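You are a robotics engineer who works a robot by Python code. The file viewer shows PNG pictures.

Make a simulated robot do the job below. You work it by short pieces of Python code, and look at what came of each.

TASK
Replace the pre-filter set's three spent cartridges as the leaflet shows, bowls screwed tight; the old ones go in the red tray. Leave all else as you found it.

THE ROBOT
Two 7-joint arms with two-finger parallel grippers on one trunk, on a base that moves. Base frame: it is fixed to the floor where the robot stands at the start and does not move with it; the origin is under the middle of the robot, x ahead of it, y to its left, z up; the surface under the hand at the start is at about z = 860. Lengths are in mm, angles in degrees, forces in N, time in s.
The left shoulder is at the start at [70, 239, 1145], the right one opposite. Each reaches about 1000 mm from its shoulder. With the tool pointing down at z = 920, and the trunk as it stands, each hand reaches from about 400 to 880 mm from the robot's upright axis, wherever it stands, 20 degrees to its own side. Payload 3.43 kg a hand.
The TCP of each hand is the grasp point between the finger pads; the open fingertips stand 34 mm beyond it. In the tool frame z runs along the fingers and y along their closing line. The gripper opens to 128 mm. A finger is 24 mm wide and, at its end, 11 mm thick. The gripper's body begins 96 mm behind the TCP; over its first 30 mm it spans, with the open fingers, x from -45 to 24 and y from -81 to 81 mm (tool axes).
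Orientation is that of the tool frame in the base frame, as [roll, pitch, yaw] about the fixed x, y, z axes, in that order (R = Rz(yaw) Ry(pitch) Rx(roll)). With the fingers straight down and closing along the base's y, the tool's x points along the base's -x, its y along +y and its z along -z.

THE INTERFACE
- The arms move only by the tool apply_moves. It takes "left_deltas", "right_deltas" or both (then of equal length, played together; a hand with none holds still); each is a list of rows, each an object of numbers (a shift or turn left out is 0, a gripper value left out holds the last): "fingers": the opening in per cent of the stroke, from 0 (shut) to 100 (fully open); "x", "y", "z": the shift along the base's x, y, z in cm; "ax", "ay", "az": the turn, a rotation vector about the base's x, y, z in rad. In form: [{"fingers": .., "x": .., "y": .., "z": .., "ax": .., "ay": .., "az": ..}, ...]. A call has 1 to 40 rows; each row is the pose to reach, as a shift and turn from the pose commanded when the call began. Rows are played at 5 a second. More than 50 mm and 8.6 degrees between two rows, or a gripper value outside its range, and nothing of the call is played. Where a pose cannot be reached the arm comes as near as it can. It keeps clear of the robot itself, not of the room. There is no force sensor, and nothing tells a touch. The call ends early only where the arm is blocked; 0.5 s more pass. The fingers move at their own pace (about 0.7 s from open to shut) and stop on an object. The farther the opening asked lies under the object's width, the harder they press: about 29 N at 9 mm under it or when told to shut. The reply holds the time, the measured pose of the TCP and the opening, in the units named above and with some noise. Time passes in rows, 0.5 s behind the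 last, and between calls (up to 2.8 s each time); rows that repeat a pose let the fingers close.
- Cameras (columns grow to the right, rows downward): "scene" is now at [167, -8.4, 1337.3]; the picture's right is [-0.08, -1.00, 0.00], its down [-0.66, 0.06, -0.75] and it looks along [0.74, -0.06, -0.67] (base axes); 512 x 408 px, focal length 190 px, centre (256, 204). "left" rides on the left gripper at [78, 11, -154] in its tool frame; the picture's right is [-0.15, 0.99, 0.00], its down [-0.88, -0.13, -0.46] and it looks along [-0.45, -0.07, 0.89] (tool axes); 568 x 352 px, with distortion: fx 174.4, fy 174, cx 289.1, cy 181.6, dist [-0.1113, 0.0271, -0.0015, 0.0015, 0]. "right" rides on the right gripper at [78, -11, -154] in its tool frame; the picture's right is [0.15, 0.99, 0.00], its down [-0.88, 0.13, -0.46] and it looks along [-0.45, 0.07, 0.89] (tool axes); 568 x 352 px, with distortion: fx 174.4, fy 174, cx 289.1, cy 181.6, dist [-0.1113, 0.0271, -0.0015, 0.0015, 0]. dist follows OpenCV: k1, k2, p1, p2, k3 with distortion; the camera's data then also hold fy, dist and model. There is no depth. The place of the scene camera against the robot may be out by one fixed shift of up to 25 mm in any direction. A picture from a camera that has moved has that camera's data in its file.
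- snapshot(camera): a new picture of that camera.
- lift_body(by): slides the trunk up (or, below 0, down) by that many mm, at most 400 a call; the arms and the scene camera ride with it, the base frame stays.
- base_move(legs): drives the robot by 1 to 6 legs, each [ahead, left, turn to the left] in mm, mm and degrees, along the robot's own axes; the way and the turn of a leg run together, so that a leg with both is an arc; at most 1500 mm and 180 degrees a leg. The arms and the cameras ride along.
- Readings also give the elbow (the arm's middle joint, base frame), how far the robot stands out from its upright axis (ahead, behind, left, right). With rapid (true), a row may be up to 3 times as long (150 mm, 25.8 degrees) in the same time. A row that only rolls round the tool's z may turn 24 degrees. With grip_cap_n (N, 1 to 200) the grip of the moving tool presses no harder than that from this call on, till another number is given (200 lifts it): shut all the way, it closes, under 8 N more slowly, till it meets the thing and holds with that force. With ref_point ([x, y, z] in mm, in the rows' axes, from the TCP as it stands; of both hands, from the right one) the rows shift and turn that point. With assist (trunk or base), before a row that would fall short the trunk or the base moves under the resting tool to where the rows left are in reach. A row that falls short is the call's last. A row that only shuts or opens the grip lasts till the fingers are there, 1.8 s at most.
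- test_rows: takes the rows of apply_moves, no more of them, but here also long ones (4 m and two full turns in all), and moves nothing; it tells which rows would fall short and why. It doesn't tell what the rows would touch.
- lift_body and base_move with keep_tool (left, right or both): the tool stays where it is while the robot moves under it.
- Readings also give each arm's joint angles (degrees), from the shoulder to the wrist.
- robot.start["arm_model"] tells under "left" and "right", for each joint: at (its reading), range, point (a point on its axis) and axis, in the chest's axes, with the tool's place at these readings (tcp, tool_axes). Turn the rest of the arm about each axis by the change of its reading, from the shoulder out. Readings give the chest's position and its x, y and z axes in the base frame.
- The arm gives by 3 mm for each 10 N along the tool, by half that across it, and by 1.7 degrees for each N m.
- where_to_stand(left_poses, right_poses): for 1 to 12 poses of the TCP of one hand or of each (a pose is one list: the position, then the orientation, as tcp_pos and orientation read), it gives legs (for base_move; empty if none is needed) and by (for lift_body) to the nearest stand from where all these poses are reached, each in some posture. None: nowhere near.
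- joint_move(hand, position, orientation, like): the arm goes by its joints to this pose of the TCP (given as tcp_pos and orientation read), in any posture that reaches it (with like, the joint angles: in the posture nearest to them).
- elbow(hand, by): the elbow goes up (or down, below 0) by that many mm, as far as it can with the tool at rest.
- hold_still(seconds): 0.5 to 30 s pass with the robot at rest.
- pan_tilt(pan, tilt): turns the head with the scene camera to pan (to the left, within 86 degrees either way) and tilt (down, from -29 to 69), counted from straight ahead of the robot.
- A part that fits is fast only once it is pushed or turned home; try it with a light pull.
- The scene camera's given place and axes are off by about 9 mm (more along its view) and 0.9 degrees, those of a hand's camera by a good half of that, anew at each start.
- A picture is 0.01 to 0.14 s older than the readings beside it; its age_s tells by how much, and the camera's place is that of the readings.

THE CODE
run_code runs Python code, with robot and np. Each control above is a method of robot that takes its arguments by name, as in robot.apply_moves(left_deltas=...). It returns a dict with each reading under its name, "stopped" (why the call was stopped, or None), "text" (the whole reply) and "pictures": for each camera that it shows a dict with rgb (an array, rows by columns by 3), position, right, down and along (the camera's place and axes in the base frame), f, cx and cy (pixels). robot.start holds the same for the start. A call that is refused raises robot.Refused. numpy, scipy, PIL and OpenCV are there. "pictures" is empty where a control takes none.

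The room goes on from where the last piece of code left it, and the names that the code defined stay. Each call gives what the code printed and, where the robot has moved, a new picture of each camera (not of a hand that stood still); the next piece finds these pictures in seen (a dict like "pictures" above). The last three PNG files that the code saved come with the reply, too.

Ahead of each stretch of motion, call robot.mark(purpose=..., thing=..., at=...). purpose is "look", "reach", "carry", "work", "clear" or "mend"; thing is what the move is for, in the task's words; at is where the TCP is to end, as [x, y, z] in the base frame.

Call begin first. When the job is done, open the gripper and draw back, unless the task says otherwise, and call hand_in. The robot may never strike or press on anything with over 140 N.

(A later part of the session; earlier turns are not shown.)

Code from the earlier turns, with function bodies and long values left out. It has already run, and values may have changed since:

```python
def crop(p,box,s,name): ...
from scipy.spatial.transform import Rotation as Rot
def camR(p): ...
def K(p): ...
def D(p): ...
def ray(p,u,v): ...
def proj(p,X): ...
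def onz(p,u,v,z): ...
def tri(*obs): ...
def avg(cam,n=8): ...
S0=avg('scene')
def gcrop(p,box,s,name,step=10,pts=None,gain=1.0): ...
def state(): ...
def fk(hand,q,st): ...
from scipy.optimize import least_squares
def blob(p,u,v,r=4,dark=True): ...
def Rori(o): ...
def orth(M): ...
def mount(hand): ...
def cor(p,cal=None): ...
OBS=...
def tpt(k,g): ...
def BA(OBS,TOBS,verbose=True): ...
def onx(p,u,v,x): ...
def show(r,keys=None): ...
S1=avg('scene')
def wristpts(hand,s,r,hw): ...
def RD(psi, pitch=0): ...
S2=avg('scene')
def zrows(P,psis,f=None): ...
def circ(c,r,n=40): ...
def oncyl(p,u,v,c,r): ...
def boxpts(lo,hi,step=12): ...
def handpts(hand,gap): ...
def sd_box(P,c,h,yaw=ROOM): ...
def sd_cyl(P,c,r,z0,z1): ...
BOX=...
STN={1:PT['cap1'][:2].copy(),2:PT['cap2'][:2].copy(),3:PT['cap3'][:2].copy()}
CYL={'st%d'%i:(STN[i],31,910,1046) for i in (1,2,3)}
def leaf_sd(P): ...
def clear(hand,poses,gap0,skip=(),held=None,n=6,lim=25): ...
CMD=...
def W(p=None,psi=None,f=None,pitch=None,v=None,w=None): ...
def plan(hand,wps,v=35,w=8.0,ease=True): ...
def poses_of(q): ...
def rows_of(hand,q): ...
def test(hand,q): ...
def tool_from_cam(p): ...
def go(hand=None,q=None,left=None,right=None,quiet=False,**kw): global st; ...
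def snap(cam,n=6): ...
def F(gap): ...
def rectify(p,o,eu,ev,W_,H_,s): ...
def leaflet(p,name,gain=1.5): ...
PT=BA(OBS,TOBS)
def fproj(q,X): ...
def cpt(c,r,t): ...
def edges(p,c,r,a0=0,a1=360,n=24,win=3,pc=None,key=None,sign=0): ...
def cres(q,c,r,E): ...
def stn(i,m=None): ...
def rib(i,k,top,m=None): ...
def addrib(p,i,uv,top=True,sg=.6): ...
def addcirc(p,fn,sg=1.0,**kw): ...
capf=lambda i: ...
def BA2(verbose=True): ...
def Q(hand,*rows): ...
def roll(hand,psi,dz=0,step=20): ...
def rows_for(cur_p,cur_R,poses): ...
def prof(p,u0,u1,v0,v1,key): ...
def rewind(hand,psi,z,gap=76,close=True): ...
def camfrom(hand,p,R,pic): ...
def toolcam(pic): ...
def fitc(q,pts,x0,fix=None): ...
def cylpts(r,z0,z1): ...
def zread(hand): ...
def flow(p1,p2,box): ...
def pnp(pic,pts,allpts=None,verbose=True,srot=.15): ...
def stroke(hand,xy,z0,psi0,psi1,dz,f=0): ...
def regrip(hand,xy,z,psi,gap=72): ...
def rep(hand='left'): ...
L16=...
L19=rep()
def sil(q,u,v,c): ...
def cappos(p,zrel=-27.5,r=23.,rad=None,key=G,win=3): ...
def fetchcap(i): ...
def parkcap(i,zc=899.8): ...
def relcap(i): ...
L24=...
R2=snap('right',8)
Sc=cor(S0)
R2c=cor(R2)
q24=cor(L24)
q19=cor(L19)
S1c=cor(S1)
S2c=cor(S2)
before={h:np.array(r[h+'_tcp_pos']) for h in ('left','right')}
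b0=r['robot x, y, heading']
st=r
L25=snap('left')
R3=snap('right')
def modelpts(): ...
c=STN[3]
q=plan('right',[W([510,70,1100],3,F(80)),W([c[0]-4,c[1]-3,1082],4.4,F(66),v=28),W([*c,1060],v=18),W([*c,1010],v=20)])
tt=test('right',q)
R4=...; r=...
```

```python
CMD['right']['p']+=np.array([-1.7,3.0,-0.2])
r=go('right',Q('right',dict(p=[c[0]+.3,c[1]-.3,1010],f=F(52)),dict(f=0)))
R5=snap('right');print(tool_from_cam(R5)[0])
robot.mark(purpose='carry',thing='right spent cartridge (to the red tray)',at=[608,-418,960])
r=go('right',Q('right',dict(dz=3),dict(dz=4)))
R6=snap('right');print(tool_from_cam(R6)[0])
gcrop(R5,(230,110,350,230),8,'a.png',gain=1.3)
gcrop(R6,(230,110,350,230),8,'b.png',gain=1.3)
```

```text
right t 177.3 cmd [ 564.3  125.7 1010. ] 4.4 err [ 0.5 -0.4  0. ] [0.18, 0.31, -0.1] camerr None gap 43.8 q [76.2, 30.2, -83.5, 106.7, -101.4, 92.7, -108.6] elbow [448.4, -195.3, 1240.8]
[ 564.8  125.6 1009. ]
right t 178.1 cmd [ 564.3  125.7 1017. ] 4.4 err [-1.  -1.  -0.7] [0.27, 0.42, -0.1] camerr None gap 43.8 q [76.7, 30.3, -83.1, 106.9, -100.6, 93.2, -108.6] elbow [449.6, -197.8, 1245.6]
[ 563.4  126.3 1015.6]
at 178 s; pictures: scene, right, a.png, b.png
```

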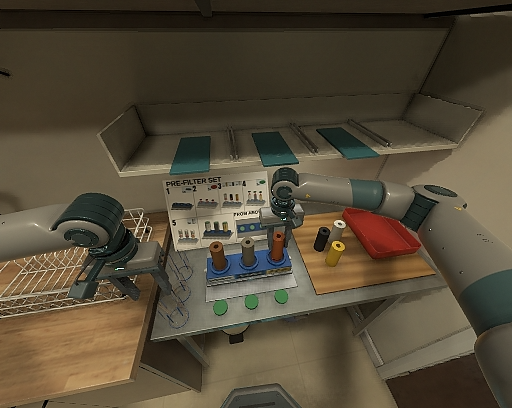

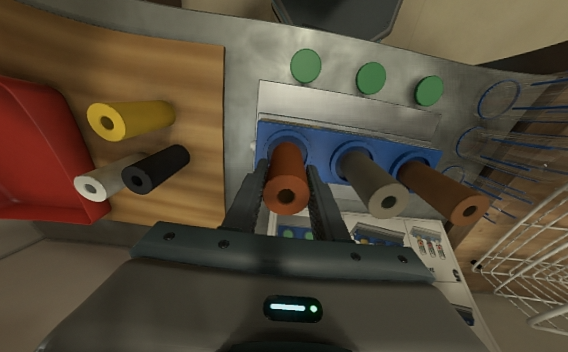

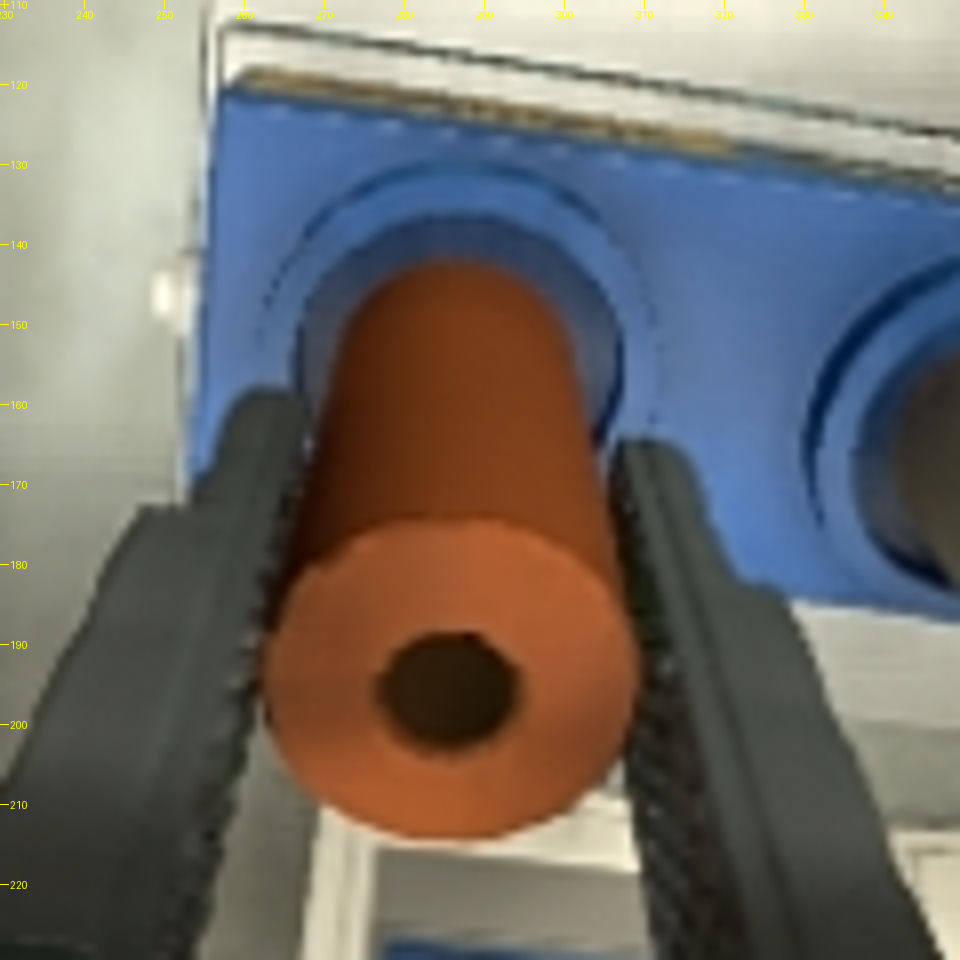

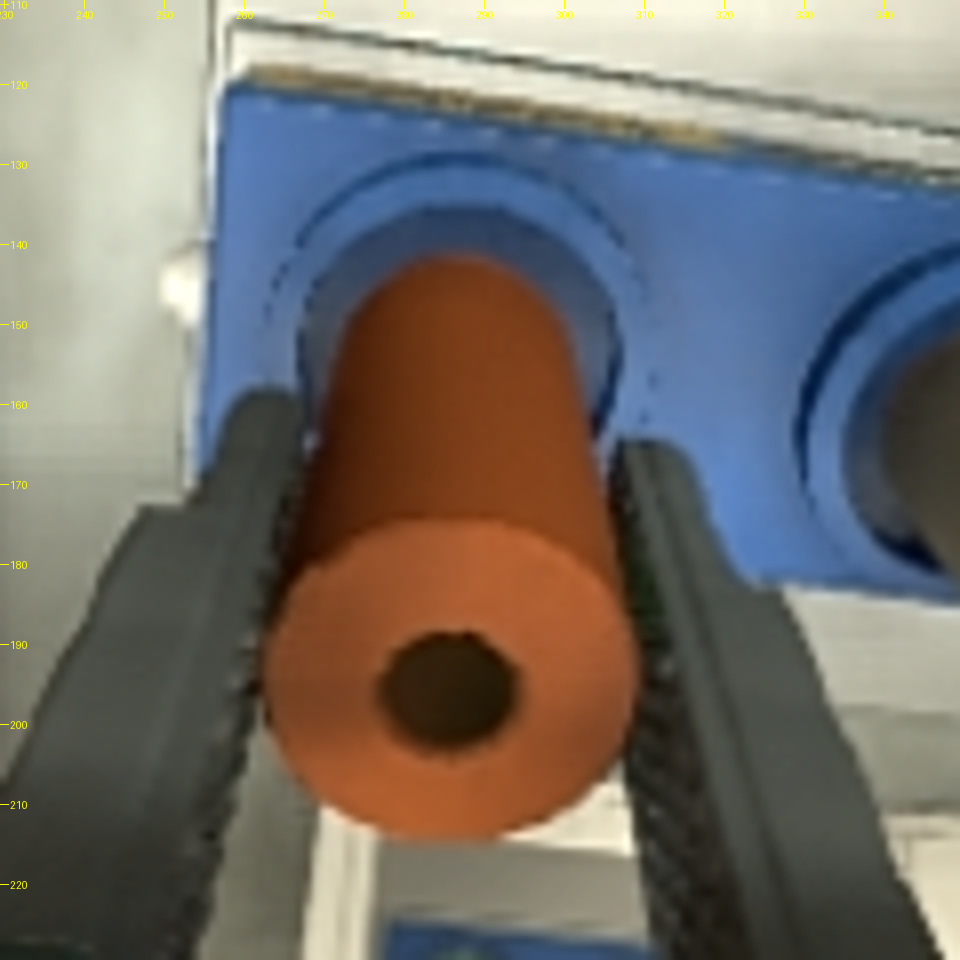

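```python
CYL['st3']=(STN[3],8,900,945)
CART=cylpts(22,-20,95)
q=plan('right',[W([c[0],c[1],1065],v=22),W([c[0]-12,c[1]-25,1083],-4),W([545,55,1086],-20)])
print(len(q),clear('right',[(a,b,F(44)) for a,b,_ in poses_of(q)],44,held=CART))
tt=test('right',q);print(tt)
if 'every' in tt:
    r=go('right',q);R7=snap('right');S11=snap('scene');L26=snap('left',10)
    gcrop(R7,(240,110,400,230),7,'a.png',gain=1.3)
    gcrop(S11,(250,215,330,290),12,'b.png',gain=1.3)
    gcrop(L26,(80,190,200,270),9,'c.png',gain=1.3)
```

```text
7 {('wrist', 'teal2'): (7.1, 1), ('held', 'head'): (24.0, 0), ('held', 'st3'): (13.7, 0)}
every row is in reach
right t 179.9 cmd [ 545.   55. 1086.] -20.0 err [ 0.4 -1.2  0.3] [0.13, 0.06, -0.1] camerr None gap 43.8 q [80.8, 40.0, -78.0, 114.8, -94.1, 98.2, -86.2] elbow [414.7, -260.9, 1277.6]
at 180 s; pictures: scene, right, a.png, b.png, c.png
```

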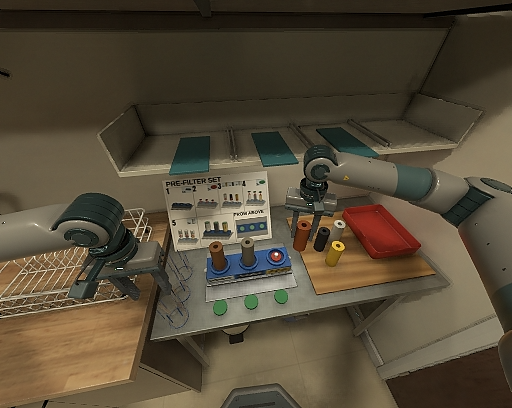

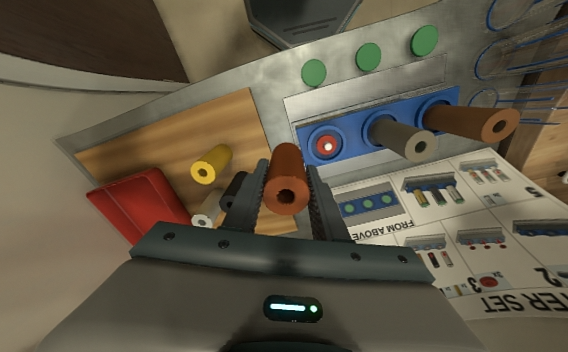

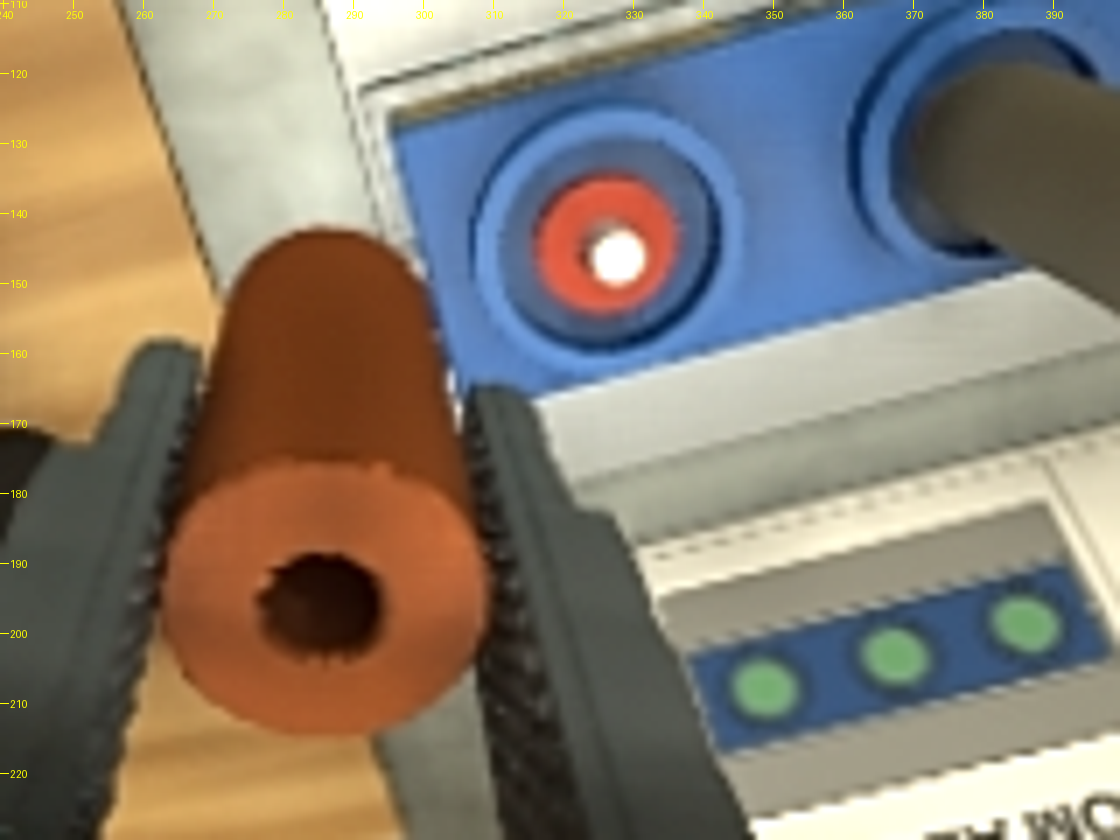

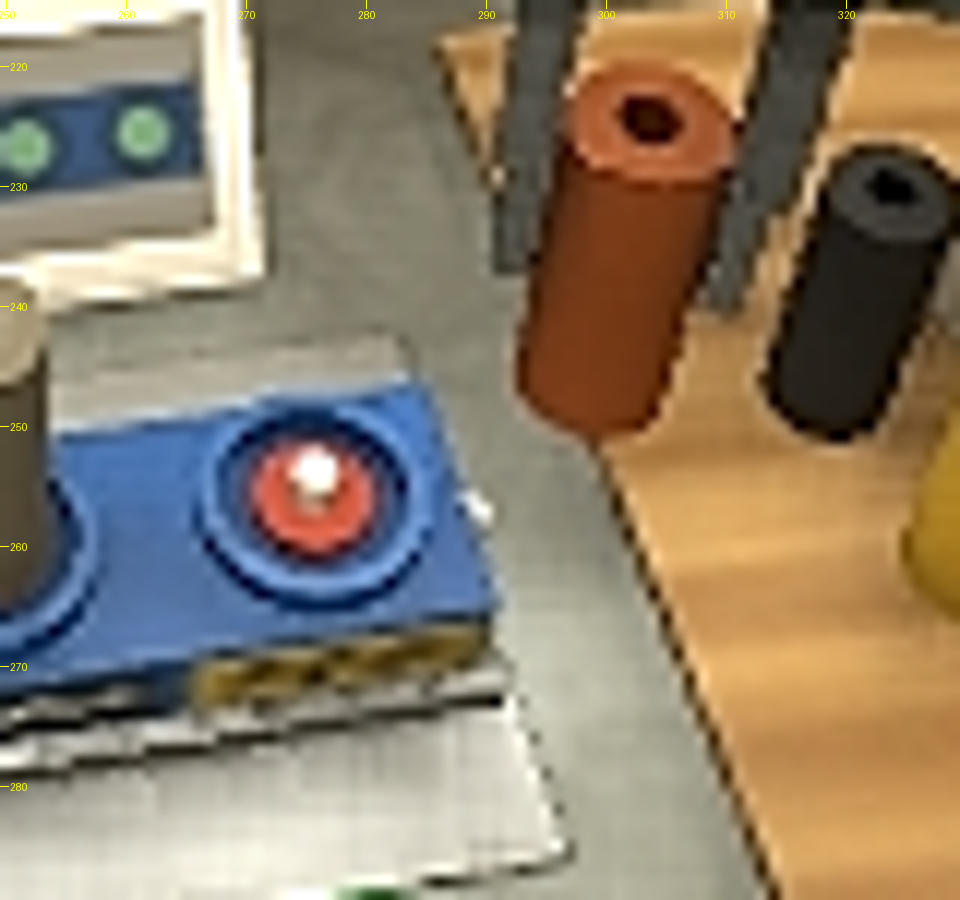

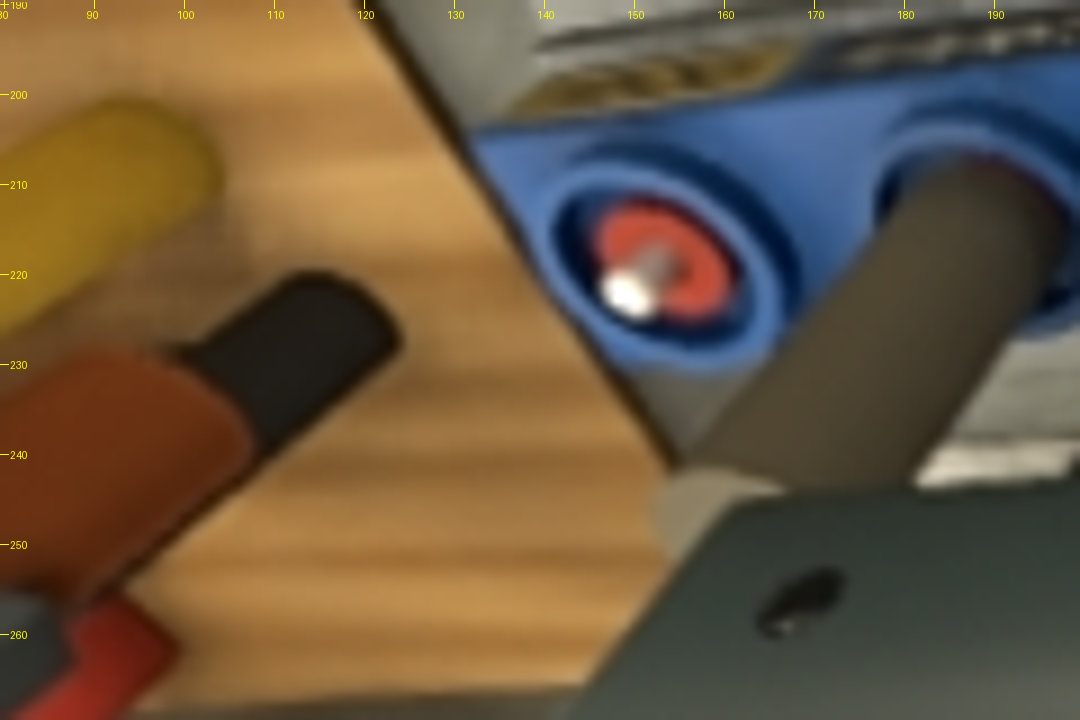

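```python
print('spigot',tri((cor(R7),327.7,146.2),(cor(S11),275.6,253.7),(cor(L26),149.2,222.3)))
print('seal',tri((cor(R7),326,144.3),(cor(S11),275.7,255.8),(cor(L26),153.3,218.3)))
TP={3:np.array([610.,-412.]),2:np.array([606.,-358.]),1:np.array([602.,-304.])}
q=plan('right',[W([535,-100,1090],-50),W([555,-260,1080],-72),W([600,-395,1045],-84),W([*TP[3],1010],-85.6,v=24),W([*TP[3],972],v=18)])
print(len(q),clear('right',[(a,b,F(44)) for a,b,_ in poses_of(q)],44,held=CART,lim=35))
tt=test('right',q);print(tt)
if 'every' in tt:
    r=go('right',q);print(r['stands out']);R8=snap('right');S12=snap('scene')
    gcrop(R8,(160,60,420,250),5,'a.png',gain=1.3)
    gcrop(S12,(320,170,450,290),9,'b.png',gain=1.3)
```

```text
spigot (array([563.1, 126.2, 936. ]), [array([0.6, 0.4]), array([0.2, 0. ]), array([-0. , -0.3])])
seal (array([563.8, 125.5, 920.2]), [array([0.2, 0.4]), array([-0. ,  0.1]), array([-0.1, -0.1])])
19 {('held', 'yel'): (17.6, 5), ('held', 'trayF'): (25.0, 15), ('held', 'trayR'): (20.7, 16), ('wrist', 'shelf'): (33.5, 15), ('wrist', 'wall'): (30.6, 16), ('finger', 'trayF'): (24.5, 18), ('held', 'table'): (20.0, 18)}
every row is in reach
right t 185.0 cmd [ 610. -412.  972.] -85.6 err [ 1.  -3.3  2. ] [0.19, 0.12, 0.1] camerr None gap 43.8 q [69.1, 64.1, -75.1, 64.3, -96.3, 82.4, -95.0] elbow [275.2, -378.1, 1262.2]
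[678.0, 299.0, 650.0, 705.0]
at 185 s; pictures: scene, right, a.png, b.png
```

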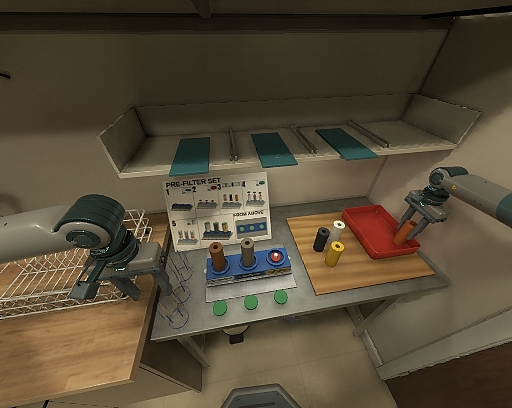

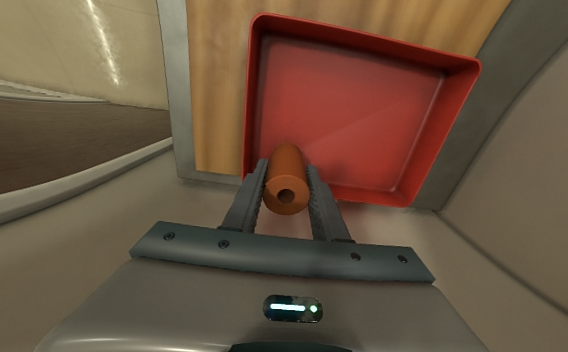

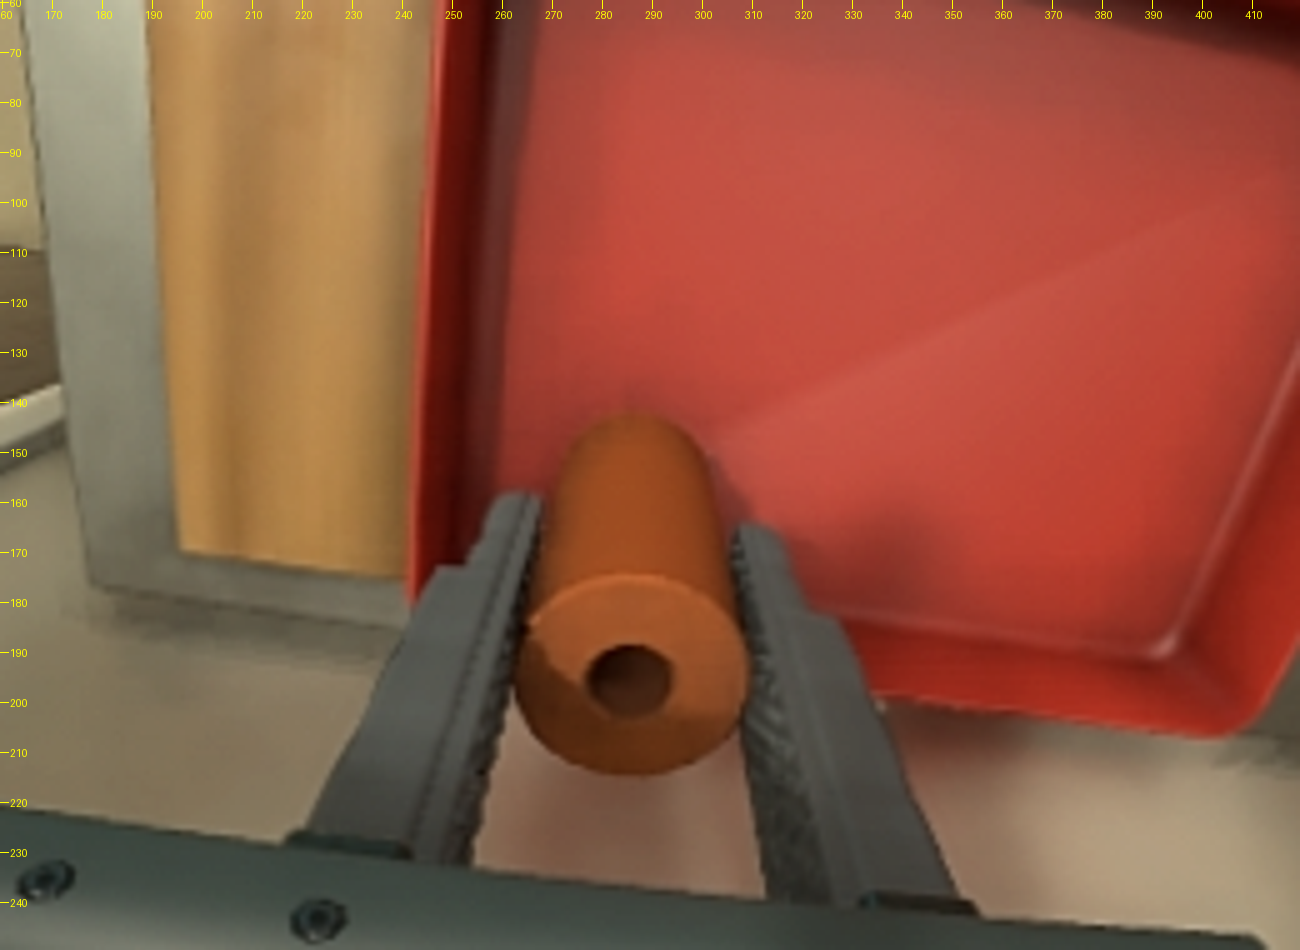

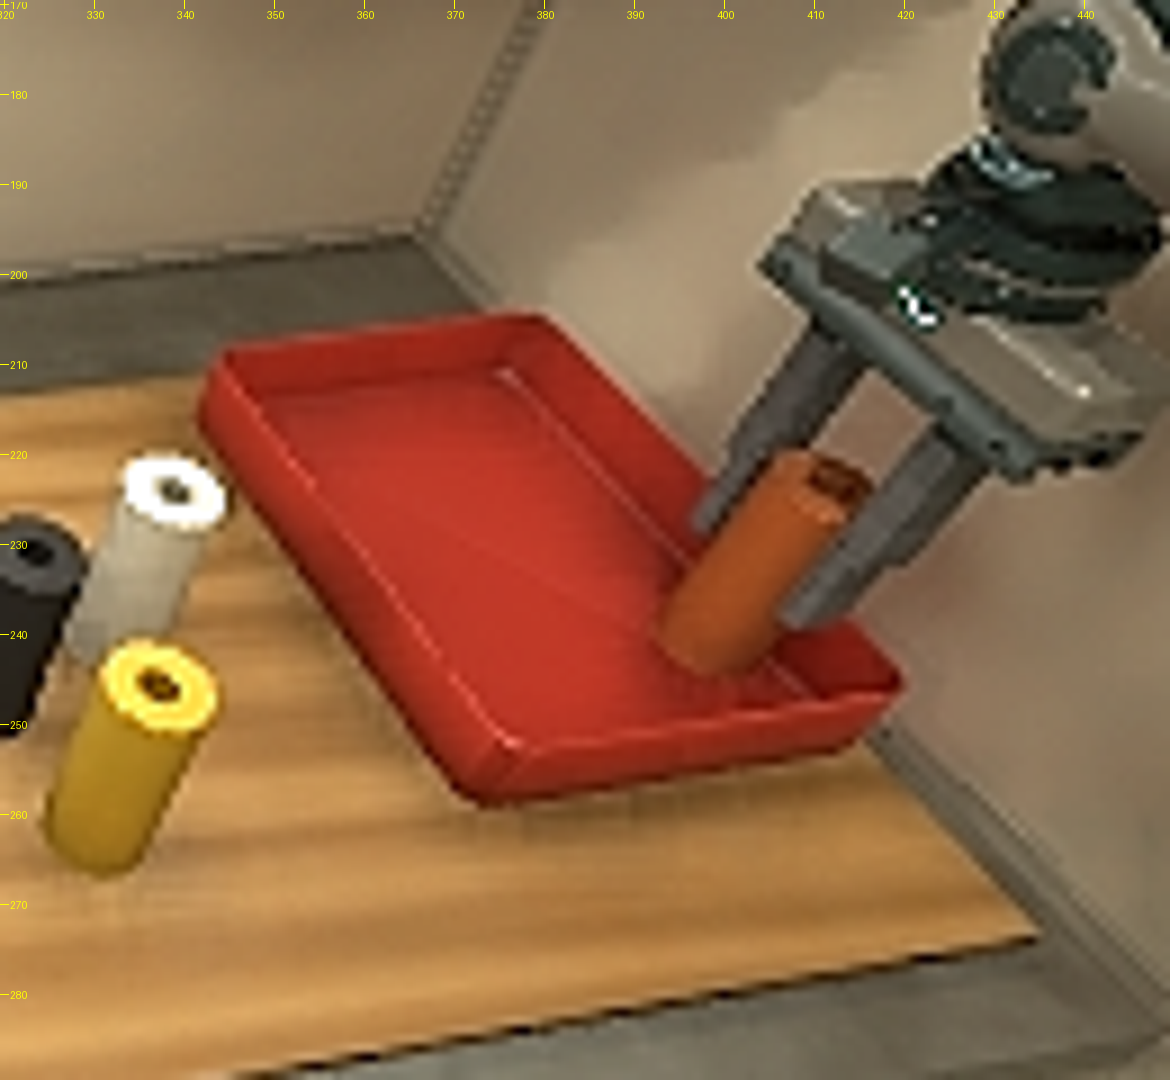

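```python
q8=cor(R8)
print([onz(q8,u,v,871) for u,v in [(325,182),(360,186),(392,189),(259,140),(266,60)]])
print(tri((q8,392.5,189.5),(cor(S12),375.5,211),(q24,108,237)))
TP[3]=np.array([609.5,-408.]);TP[2]=np.array([605.5,-356.]);TP[1]=np.array([601.5,-304.])
r=go('right',Q('right',dict(p=[*TP[3],965]),dict(z=961)));print(zread('right'))
for z in (957.5,954.5):
    r=go('right',Q('right',dict(z=z)));zr=zread('right');print(z,zr)
    if zr>z+3.2: break
```

```text
[array([ 682.5, -449.8,  871. ]), array([ 744.2, -444. ,  871. ]), array([ 804.4, -437. ,  871. ]), array([ 565., -404.,  871.]), array([ 557. , -299.7,  871. ])]
(array([ 805.7, -435.4,  875.4]), [array([1.9, 0.1]), array([0.5, 0.3]), array([ 0.5, -0.3])])
right t 185.7 cmd [ 609.5 -408.   961. ] -85.6 err [-0.4 -3.2  2. ] [0.19, 0.12, 0.1] camerr None gap 43.8 q [67.9, 64.1, -75.2, 65.1, -96.3, 81.3, -94.3] elbow [272.5, -377.6, 1253.9]
962.7907670439205
right t 186.3 cmd [ 609.5 -408.   957.5] -85.6 err [ 0.2 -1.9  2.8] [0.19, 0.12, 0.1] camerr None gap 43.8 q [67.7, 64.0, -75.2, 64.8, -96.3, 81.0, -94.4] elbow [272.9, -377.3, 1255.8]
957.5 960.0854973729745
right t 186.8 cmd [ 609.5 -408.   954.5] -85.6 err [ 0.1 -1.5  5.6] [-0.1, -0.01, 0.0] camerr None gap 43.8 q [67.6, 63.9, -75.3, 64.8, -96.5, 80.8, -94.2] elbow [271.5, -378.3, 1254.3]
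954.5 959.5503807377863
at 187 s; pictures: scene, right
```

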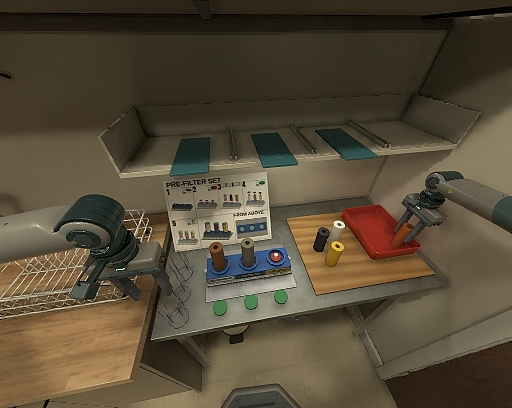

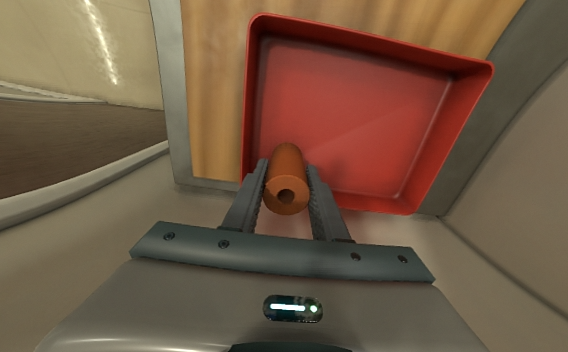

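```python
def trayrel(i):
    robot.mark(purpose='clear',thing='spent cartridge in the tray',at=[*TP[i].tolist(),1030])
    go('right',Q('right',dict(z=957.7),dict(f=F(68))))
    CYL['old%d'%i]=(np.array(st['right_tcp_pos'][:2]),22,868,981)
def fetchold(i):
    nm={1:'left',2:'middle'}[i]+' spent cartridge';c=STN[i];p0=CMD['right']['p']
    robot.mark(purpose='reach',thing=nm,at=[*c.round().tolist(),1010])
    q=plan('right',[W([p0[0],p0[1],1020]),W([580,p0[1]+50,1060],-75),W([530,-100,1085],-40),W([c[0]-16,c[1]-60,1090],0,F(66)),W([c[0]-3,c[1]-4,1082],4.4,v=24),W([c[0],c[1]-.7,1060],v=18),W([c[0],c[1]-.7,1010],v=20)],v=42)
    print(len(q),clear('right',poses_of(q),68))
    tt=test('right',q);print(tt)
    if 'every' in tt:
        go('right',q);p=snap('right');print(tool_from_cam(p)[0],topfit(p))
        gcrop(p,(200,100,470,250),5,'a.png',gain=1.3,pts=fproj(cor(p),np.vstack([modelpts(),circ([*STN[i],1030],22),circ([*STN[i],919],36)])));return p
def topfit(p,zrel=20.,r=22.,c0=(0,0),a0=-110,a1=110):
    """cartridge top near the tool axis (tool frame at psi=0): outer rim far arc, and bore"""
    T=toolcam(p);out=[]
    for rr,aa,bb in ((r,-55,55),(7.7,0,360)):
        c=np.array([*c0,zrel])
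        for win in (5,2,2):
            E=edges(p,c,rr,a0=aa,a1=bb,n=18,pc=T,win=win)
            if rr>10: E=np.vstack([E,edges(p,c,rr,a0=130,a1=230,n=14,pc=T,win=win).reshape(-1,3)])
            s=least_squares(lambda x:cres(T,[x[0],x[1],zrel],x[2],E),[c[0],c[1],rr],loss='soft_l1',f_scale=.3);c=np.array([s.x[0],s.x[1],zrel])
        out.append(s.x.round(2).tolist())
    return out
print(topfit(R4),topfit(R5),topfit(R7))
trayrel(3)
R9=fetchold(2)
```

```text
[[2.43, -3.32, 21.77], [2.24, -3.46, 7.88]] [[1.91, 0.15, 21.85], [2.18, -0.16, 8.08]] [[2.26, 0.06, 21.67], [2.49, -0.14, 8.24]]
right t 187.7 cmd [ 609.5 -408.   957.7] -85.6 err [ 0.9 -2.4  1.7] [-0.1, -0.01, 0.0] camerr None gap 68.1 q [67.6, 63.8, -75.3, 65.1, -96.6, 80.8, -93.9] elbow [275.2, -377.0, 1253.6]
24 {('finger', 'old3'): (11.4, 1), ('finger', 'st2'): (10.1, 20)}
every row is in reach
right t 193.6 cmd [ 556.2  229.6 1010. ] 4.4 err [ 1.  -1.7  1.7] [-0.1, -0.01, 0.1] camerr None gap 66.6 q [76.8, 17.2, -84.9, 101.0, -102.4, 93.4, -101.7] elbow [480.8, -103.1, 1240.6]
[ 557.1  228.5 1009.8] [[-0.92, 2.37, 21.7], [-0.91, 2.21, 7.9]]
at 194 s; pictures: scene, right, a.png
```

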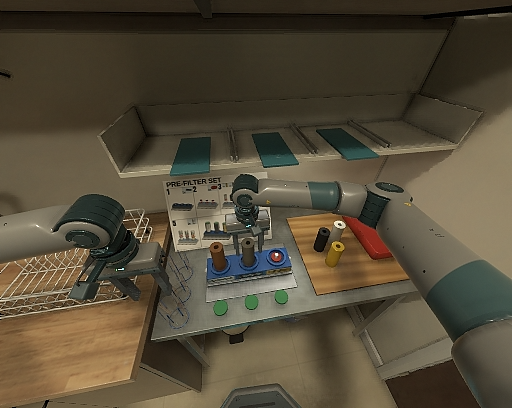

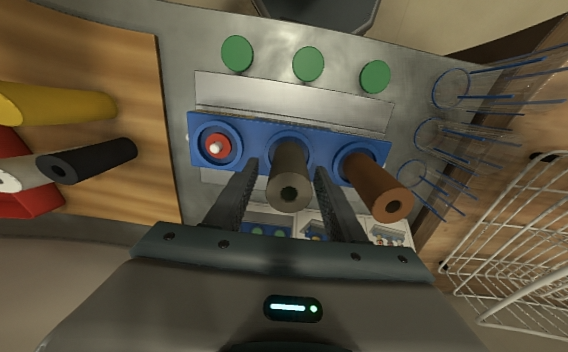

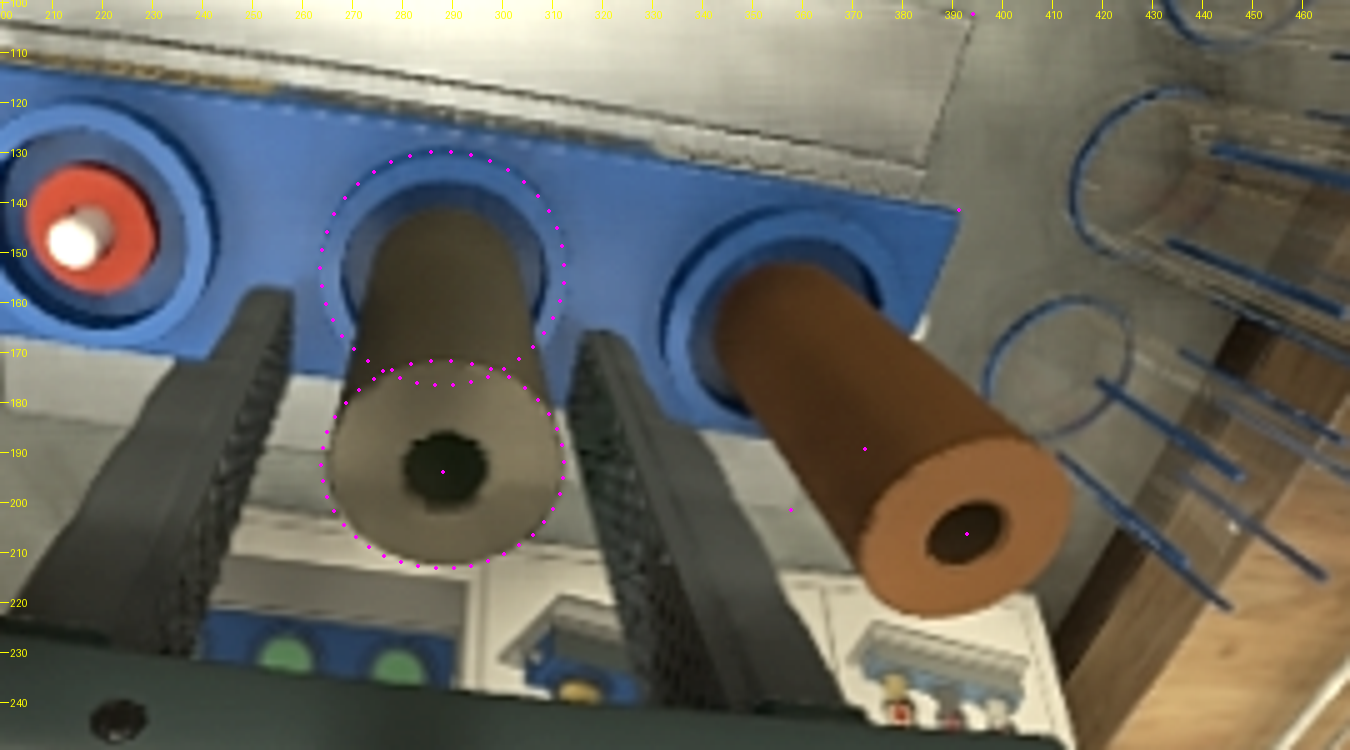

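```python
REF={3:R5}
def takeold(i,d):
    nm={1:'left',2:'middle'}[i]+' spent cartridge'
    p0=CMD['right']['p']+[d[0],d[1],0]
    go('right',Q('right',dict(p=p0,f=F(52)),dict(f=0)));p=snap('right');REF[i]=p;zp=zread('right');print(tool_from_cam(p)[0],topfit(p),zp)
    robot.mark(purpose='carry',thing=nm+' (to the red tray)',at=[*TP[i].tolist(),960])
    CYL['st%d'%i]=(STN[i],8,900,938)
    q=plan('right',[W([p0[0],p0[1],1018],v=6),W([p0[0],p0[1],1060],v=20),W([p0[0]-8,p0[1]-25,1080],2),W([p0[0]-12,p0[1]-75,1086],-8)])
    print(len(q),clear('right',[(a,b,F(44)) for a,b,_ in poses_of(q)],44,held=CART))
    tt=test('right',q);print(tt)
    if 'every' in tt:
        go('right',q);p=snap('right');gcrop(p,(180,100,420,230),5.5,'a.png',gain=1.3);return p,zp
R10,zp=takeold(2,(-0.7,2.0))
```

```text
right t 194.6 cmd [ 555.5  231.6 1010. ] 4.4 err [ 1.5 -1.9  0.4] [-0.1, -0.01, 0.1] camerr None gap 43.8 q [76.8, 17.0, -84.9, 100.9, -102.4, 93.5, -101.6] elbow [479.1, -103.2, 1237.0]
[ 556.4  230.9 1010.1] [[-1.06, -0.08, 21.7], [-0.88, -0.56, 8.22]] 1010.2604230438499
7 {('held', 'head'): (6.8, 0), ('held', 'st2'): (12.5, 0)}
every row is in reach
right t 196.6 cmd [ 543.5  156.6 1086. ] -8.0 err [ 1.8 -2.4  1.1] [-0.27, 0.24, -0.1] camerr None gap 43.8 q [81.7, 26.7, -79.7, 110.1, -94.8, 98.8, -89.5] elbow [463.9, -172.1, 1279.5]
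at 197 s; pictures: scene, right, a.png
```

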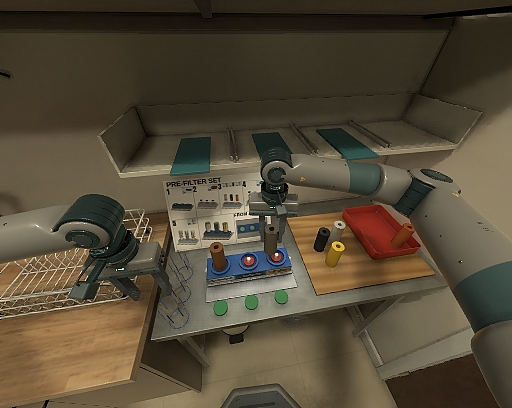

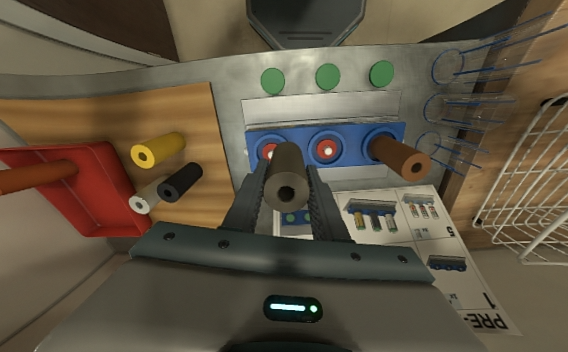

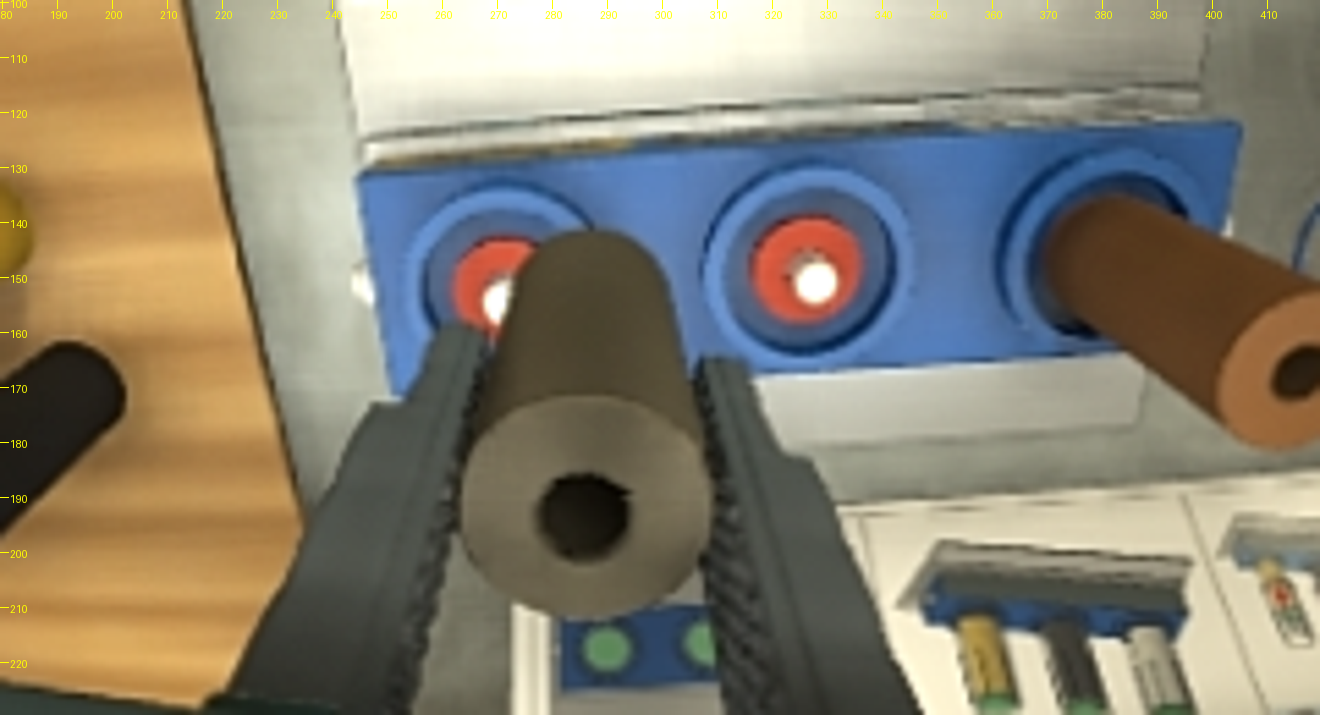

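```python
print([onz(q8,u,v,870) for u,v in [(275,40),(330,50),(440,75)]]);print(CYL['old3'])
TP[2]=np.array([606.,-353.])
def totray(i,zc):
    p0=CMD['right']['p'];t=TP[i]
    q=plan('right',[W([532,-60,1091],-45),W([550,-220,1085],-72),W([t[0]-6,t[1]+10,1050],-84,v=30),W([*t,1015],-85.6,v=20),W([*t,966],v=20),W([*t,zc],v=5)],v=40)
    print(len(q),clear('right',[(a,b,F(44)) for a,b,_ in poses_of(q)],44,held=CART))
    tt=test('right',q);print(tt)
    if 'every' in tt:
        go('right',q);p=snap('right');print(zread('right'));gcrop(p,(160,40,420,250),5,'a.png',gain=1.3);return p
p=totray(2,957.3)
```

```text
[array([ 563.6, -275.5,  870. ]), array([ 632.8, -270.4,  870. ]), array([ 789. , -257.5,  870. ])]
(array([ 610.4, -410.4]), 22, 868, 981)
22 {('held', 'yel'): (17.6, 7), ('held', 'old3'): (13.6, 21), ('held', 'table'): (5.3, 21), ('finger', 'trayF'): (15.6, 21)}
every row is in reach
right t 201.2 cmd [ 606.  -353.   957.3] -85.6 err [ 0.6 -6.2  5.8] [0.09, 0.11, 0.1] camerr None gap 43.8 q [69.7, 64.6, -78.6, 74.4, -96.4, 80.9, -85.0] elbow [271.9, -383.1, 1260.7]
962.0118488495841
at 201 s; pictures: scene, right, a.png
```

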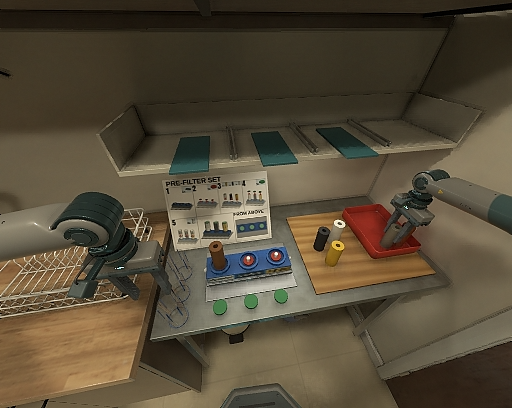

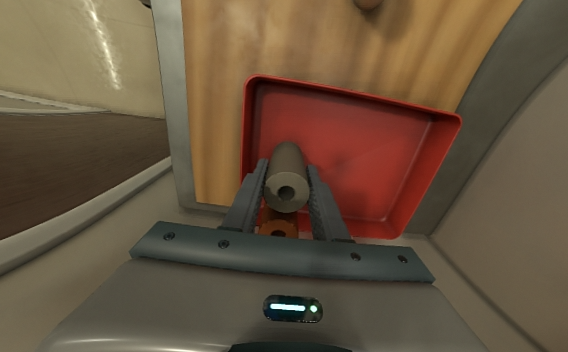

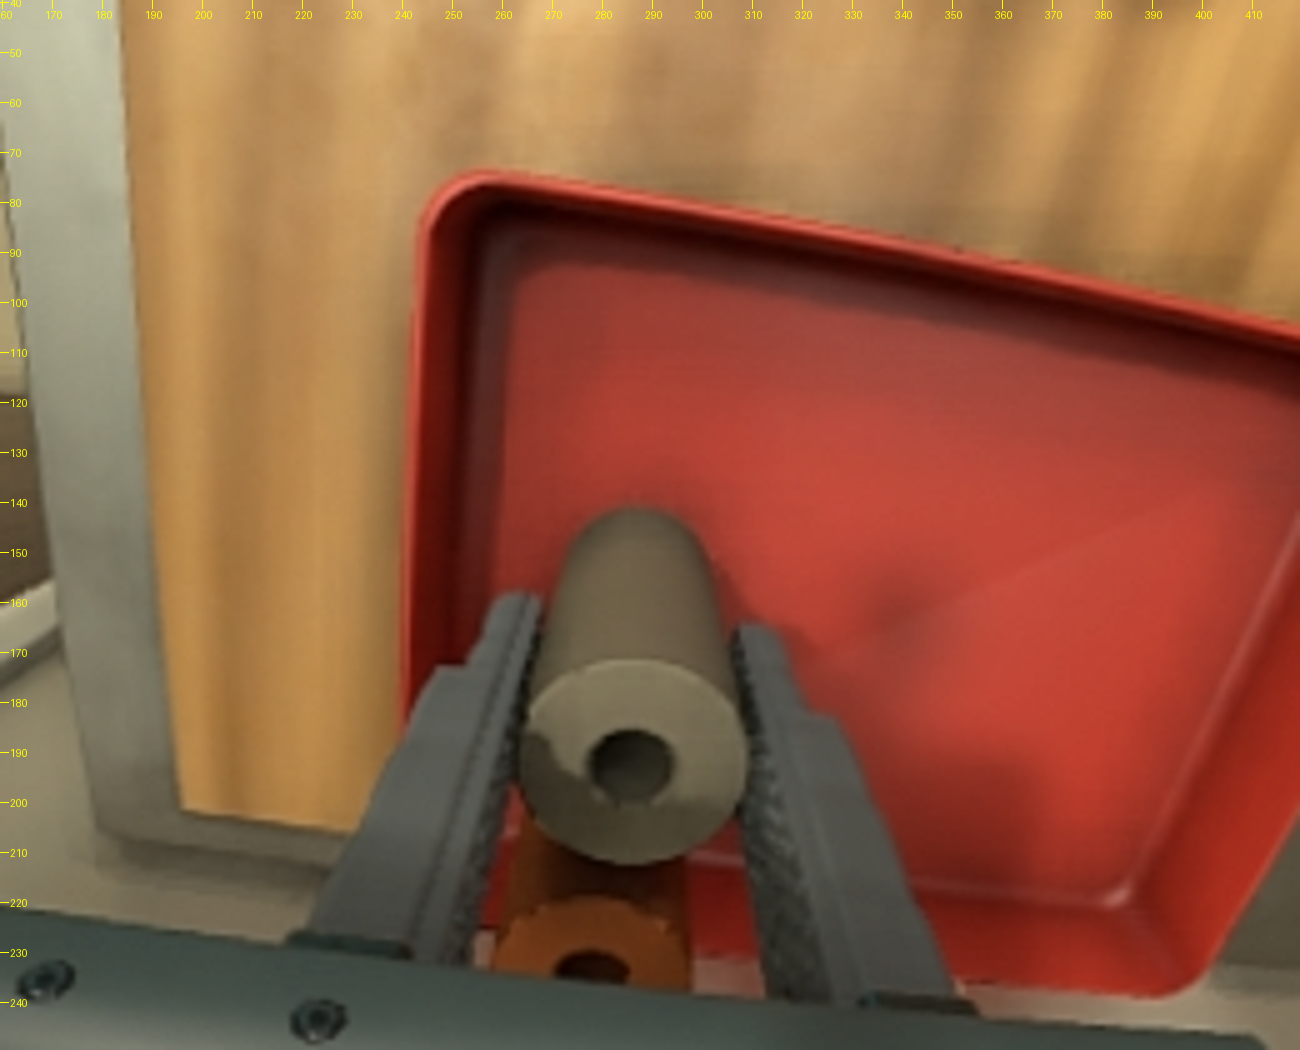

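```python
La=snap('right');print(tool_from_cam(La)[0],st['chest position'],st['chest axes'])
r=go('right',Q('right',dict(dz=-2,p=CMD['right']['p']+[0,2,0])));Lb=snap('right');print(tool_from_cam(Lb)[0])
print(flow(La,Lb,(425,90,490,170)),flow(La,Lb,(225,60,290,110)),flow(La,Lb,(260,140,310,215)))
```

```text
[ 606.1 -358.1  960.9] [2.8, 231.4, 1325.7] [[1.0, 0.0005, -0.0025], [-0.0005, 1.0, 0.0001], [0.0025, -0.0001, 1.0]]
right t 201.8 cmd [ 606.  -351.   955.3] -85.6 err [ 0.2 -6.3  8.8] [-0.11, 0.09, -0.0] camerr None gap 43.8 q [69.6, 64.6, -78.6, 74.6, -96.6, 80.9, -84.7] elbow [273.8, -380.5, 1257.5]
[ 606.5 -356.7  961.9]
[-0.20000000298023224, 0.4000000059604645] [-0.23999999463558197, 0.699999988079071] [-0.0, 0.009999999776482582]
at 202 s; pictures: scene
```

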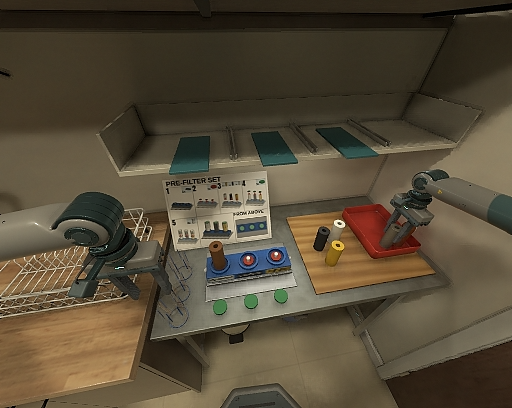

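```python
robot.mark(purpose='clear',thing='spent cartridge in the tray',at=[606,-357,1030])
r=go('right',Q('right',dict(z=959.3)));Lc_=snap('right');print(tool_from_cam(Lc_)[0],flow(Lb,Lc_,(425,90,490,170)),flow(Lb,Lc_,(225,60,290,110)))
r=go('right',Q('right',dict(f=F(68))));Ld=snap('right');print(tool_from_cam(Ld)[0],flow(Lc_,Ld,(425,90,490,170)),flow(Lc_,Ld,(225,60,290,110)),topfit(Ld))
gcrop(Ld,(200,60,420,250),5,'a.png',gain=1.3)
```

```text
right t 202.3 cmd [ 606.  -351.   959.3] -85.6 err [ 1.  -4.8  3.4] [-0.02, 0.3, 0.1] camerr None gap 43.8 q [69.7, 64.5, -78.6, 74.8, -96.5, 81.1, -84.5] elbow [273.8, -380.5, 1257.5]
[ 607.6 -354.1  962.2] [-0.9700000286102295, 1.3899999856948853] [-0.6800000071525574, 1.5700000524520874]
right t 203.5 cmd [ 606.  -351.   959.3] -85.6 err [ 0.8 -1.9  2.1] [0.08, 0.31, 0.1] camerr None gap 67.5 q [69.6, 64.6, -78.6, 75.4, -96.6, 81.0, -83.9] elbow [273.8, -380.5, 1257.5]
[ 606.8 -353.2  960.1] [0.4000000059604645, 2.630000114440918] [0.03999999910593033, 2.6700000762939453] [[2.58, 0.15, 21.83], [2.6, 0.18, 8.05]]
at 204 s; pictures: scene, right, a.png
```

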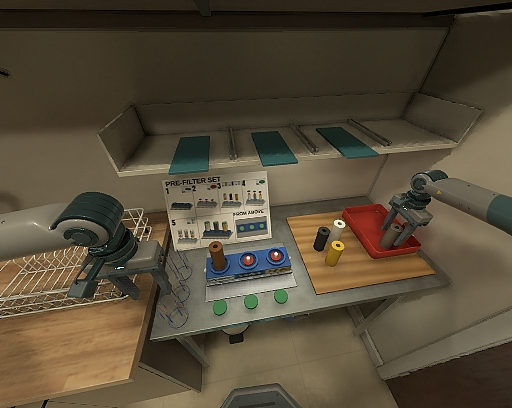

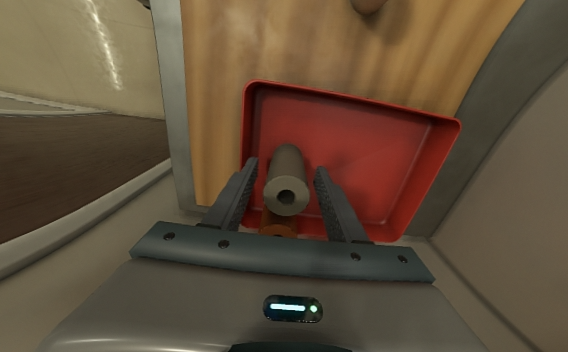

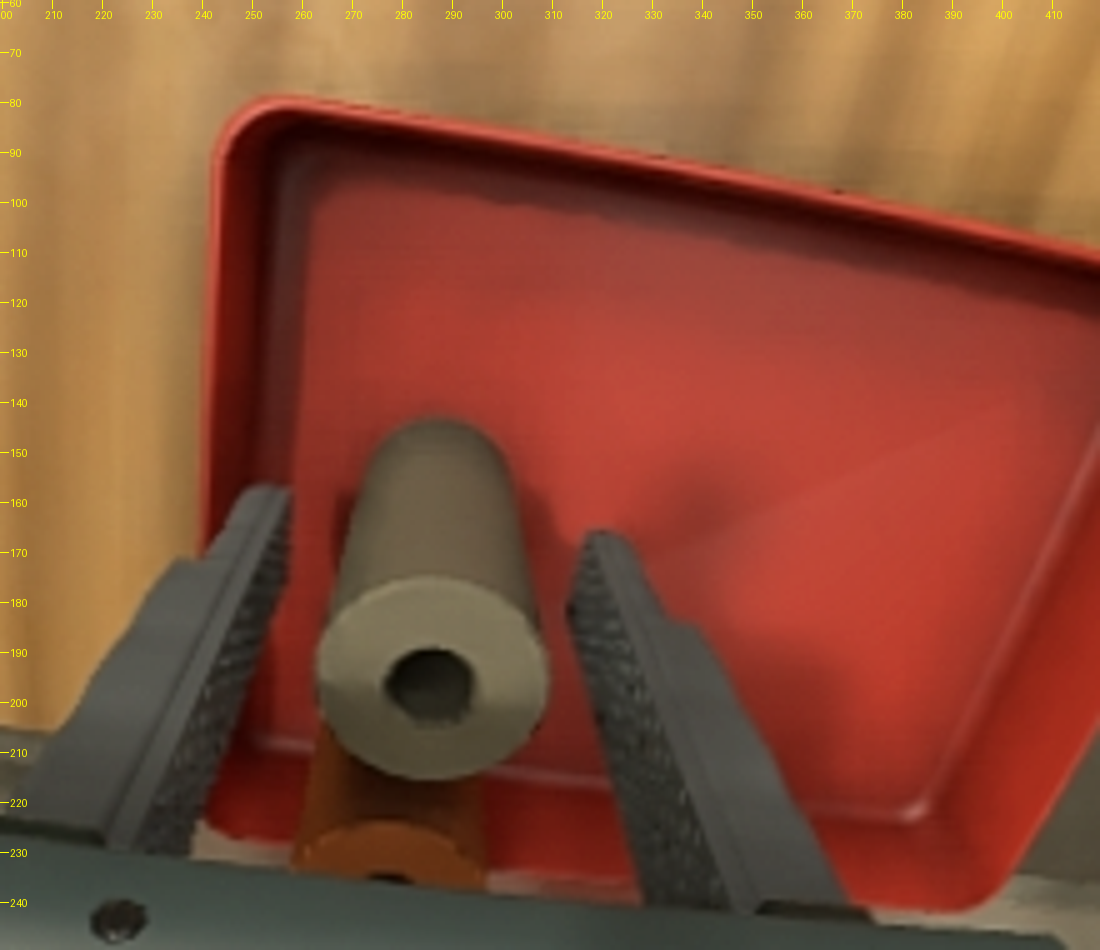

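```python
CMD['right']['p']+=np.array([0.9,-1.9,1.2])
CYL['old2']=(np.array([606.5,-355.5]),22,868,981)
R11=fetchold(1)
```

```text
25 {('finger', 'old2'): (11.5, 0), ('finger', 'st1'): (10.1, 21), ('wrist', 'teal1'): (8.9, 22)}
every row is in reach
right t 209.7 cmd [ 548.3  333.8 1010. ] 4.4 err [0.2 0.3 0.3] [0.11, -0.09, -0.4] camerr None gap 66.6 q [78.1, 3.6, -86.8, 90.7, -102.1, 92.3, -97.5] elbow [491.3, -2.4, 1243.3]
[ 547.7  335.1 1009.9] [[0.78, 0.78, 21.78], [0.78, 0.58, 7.85]]
at 210 s; pictures: scene, right, a.png
```

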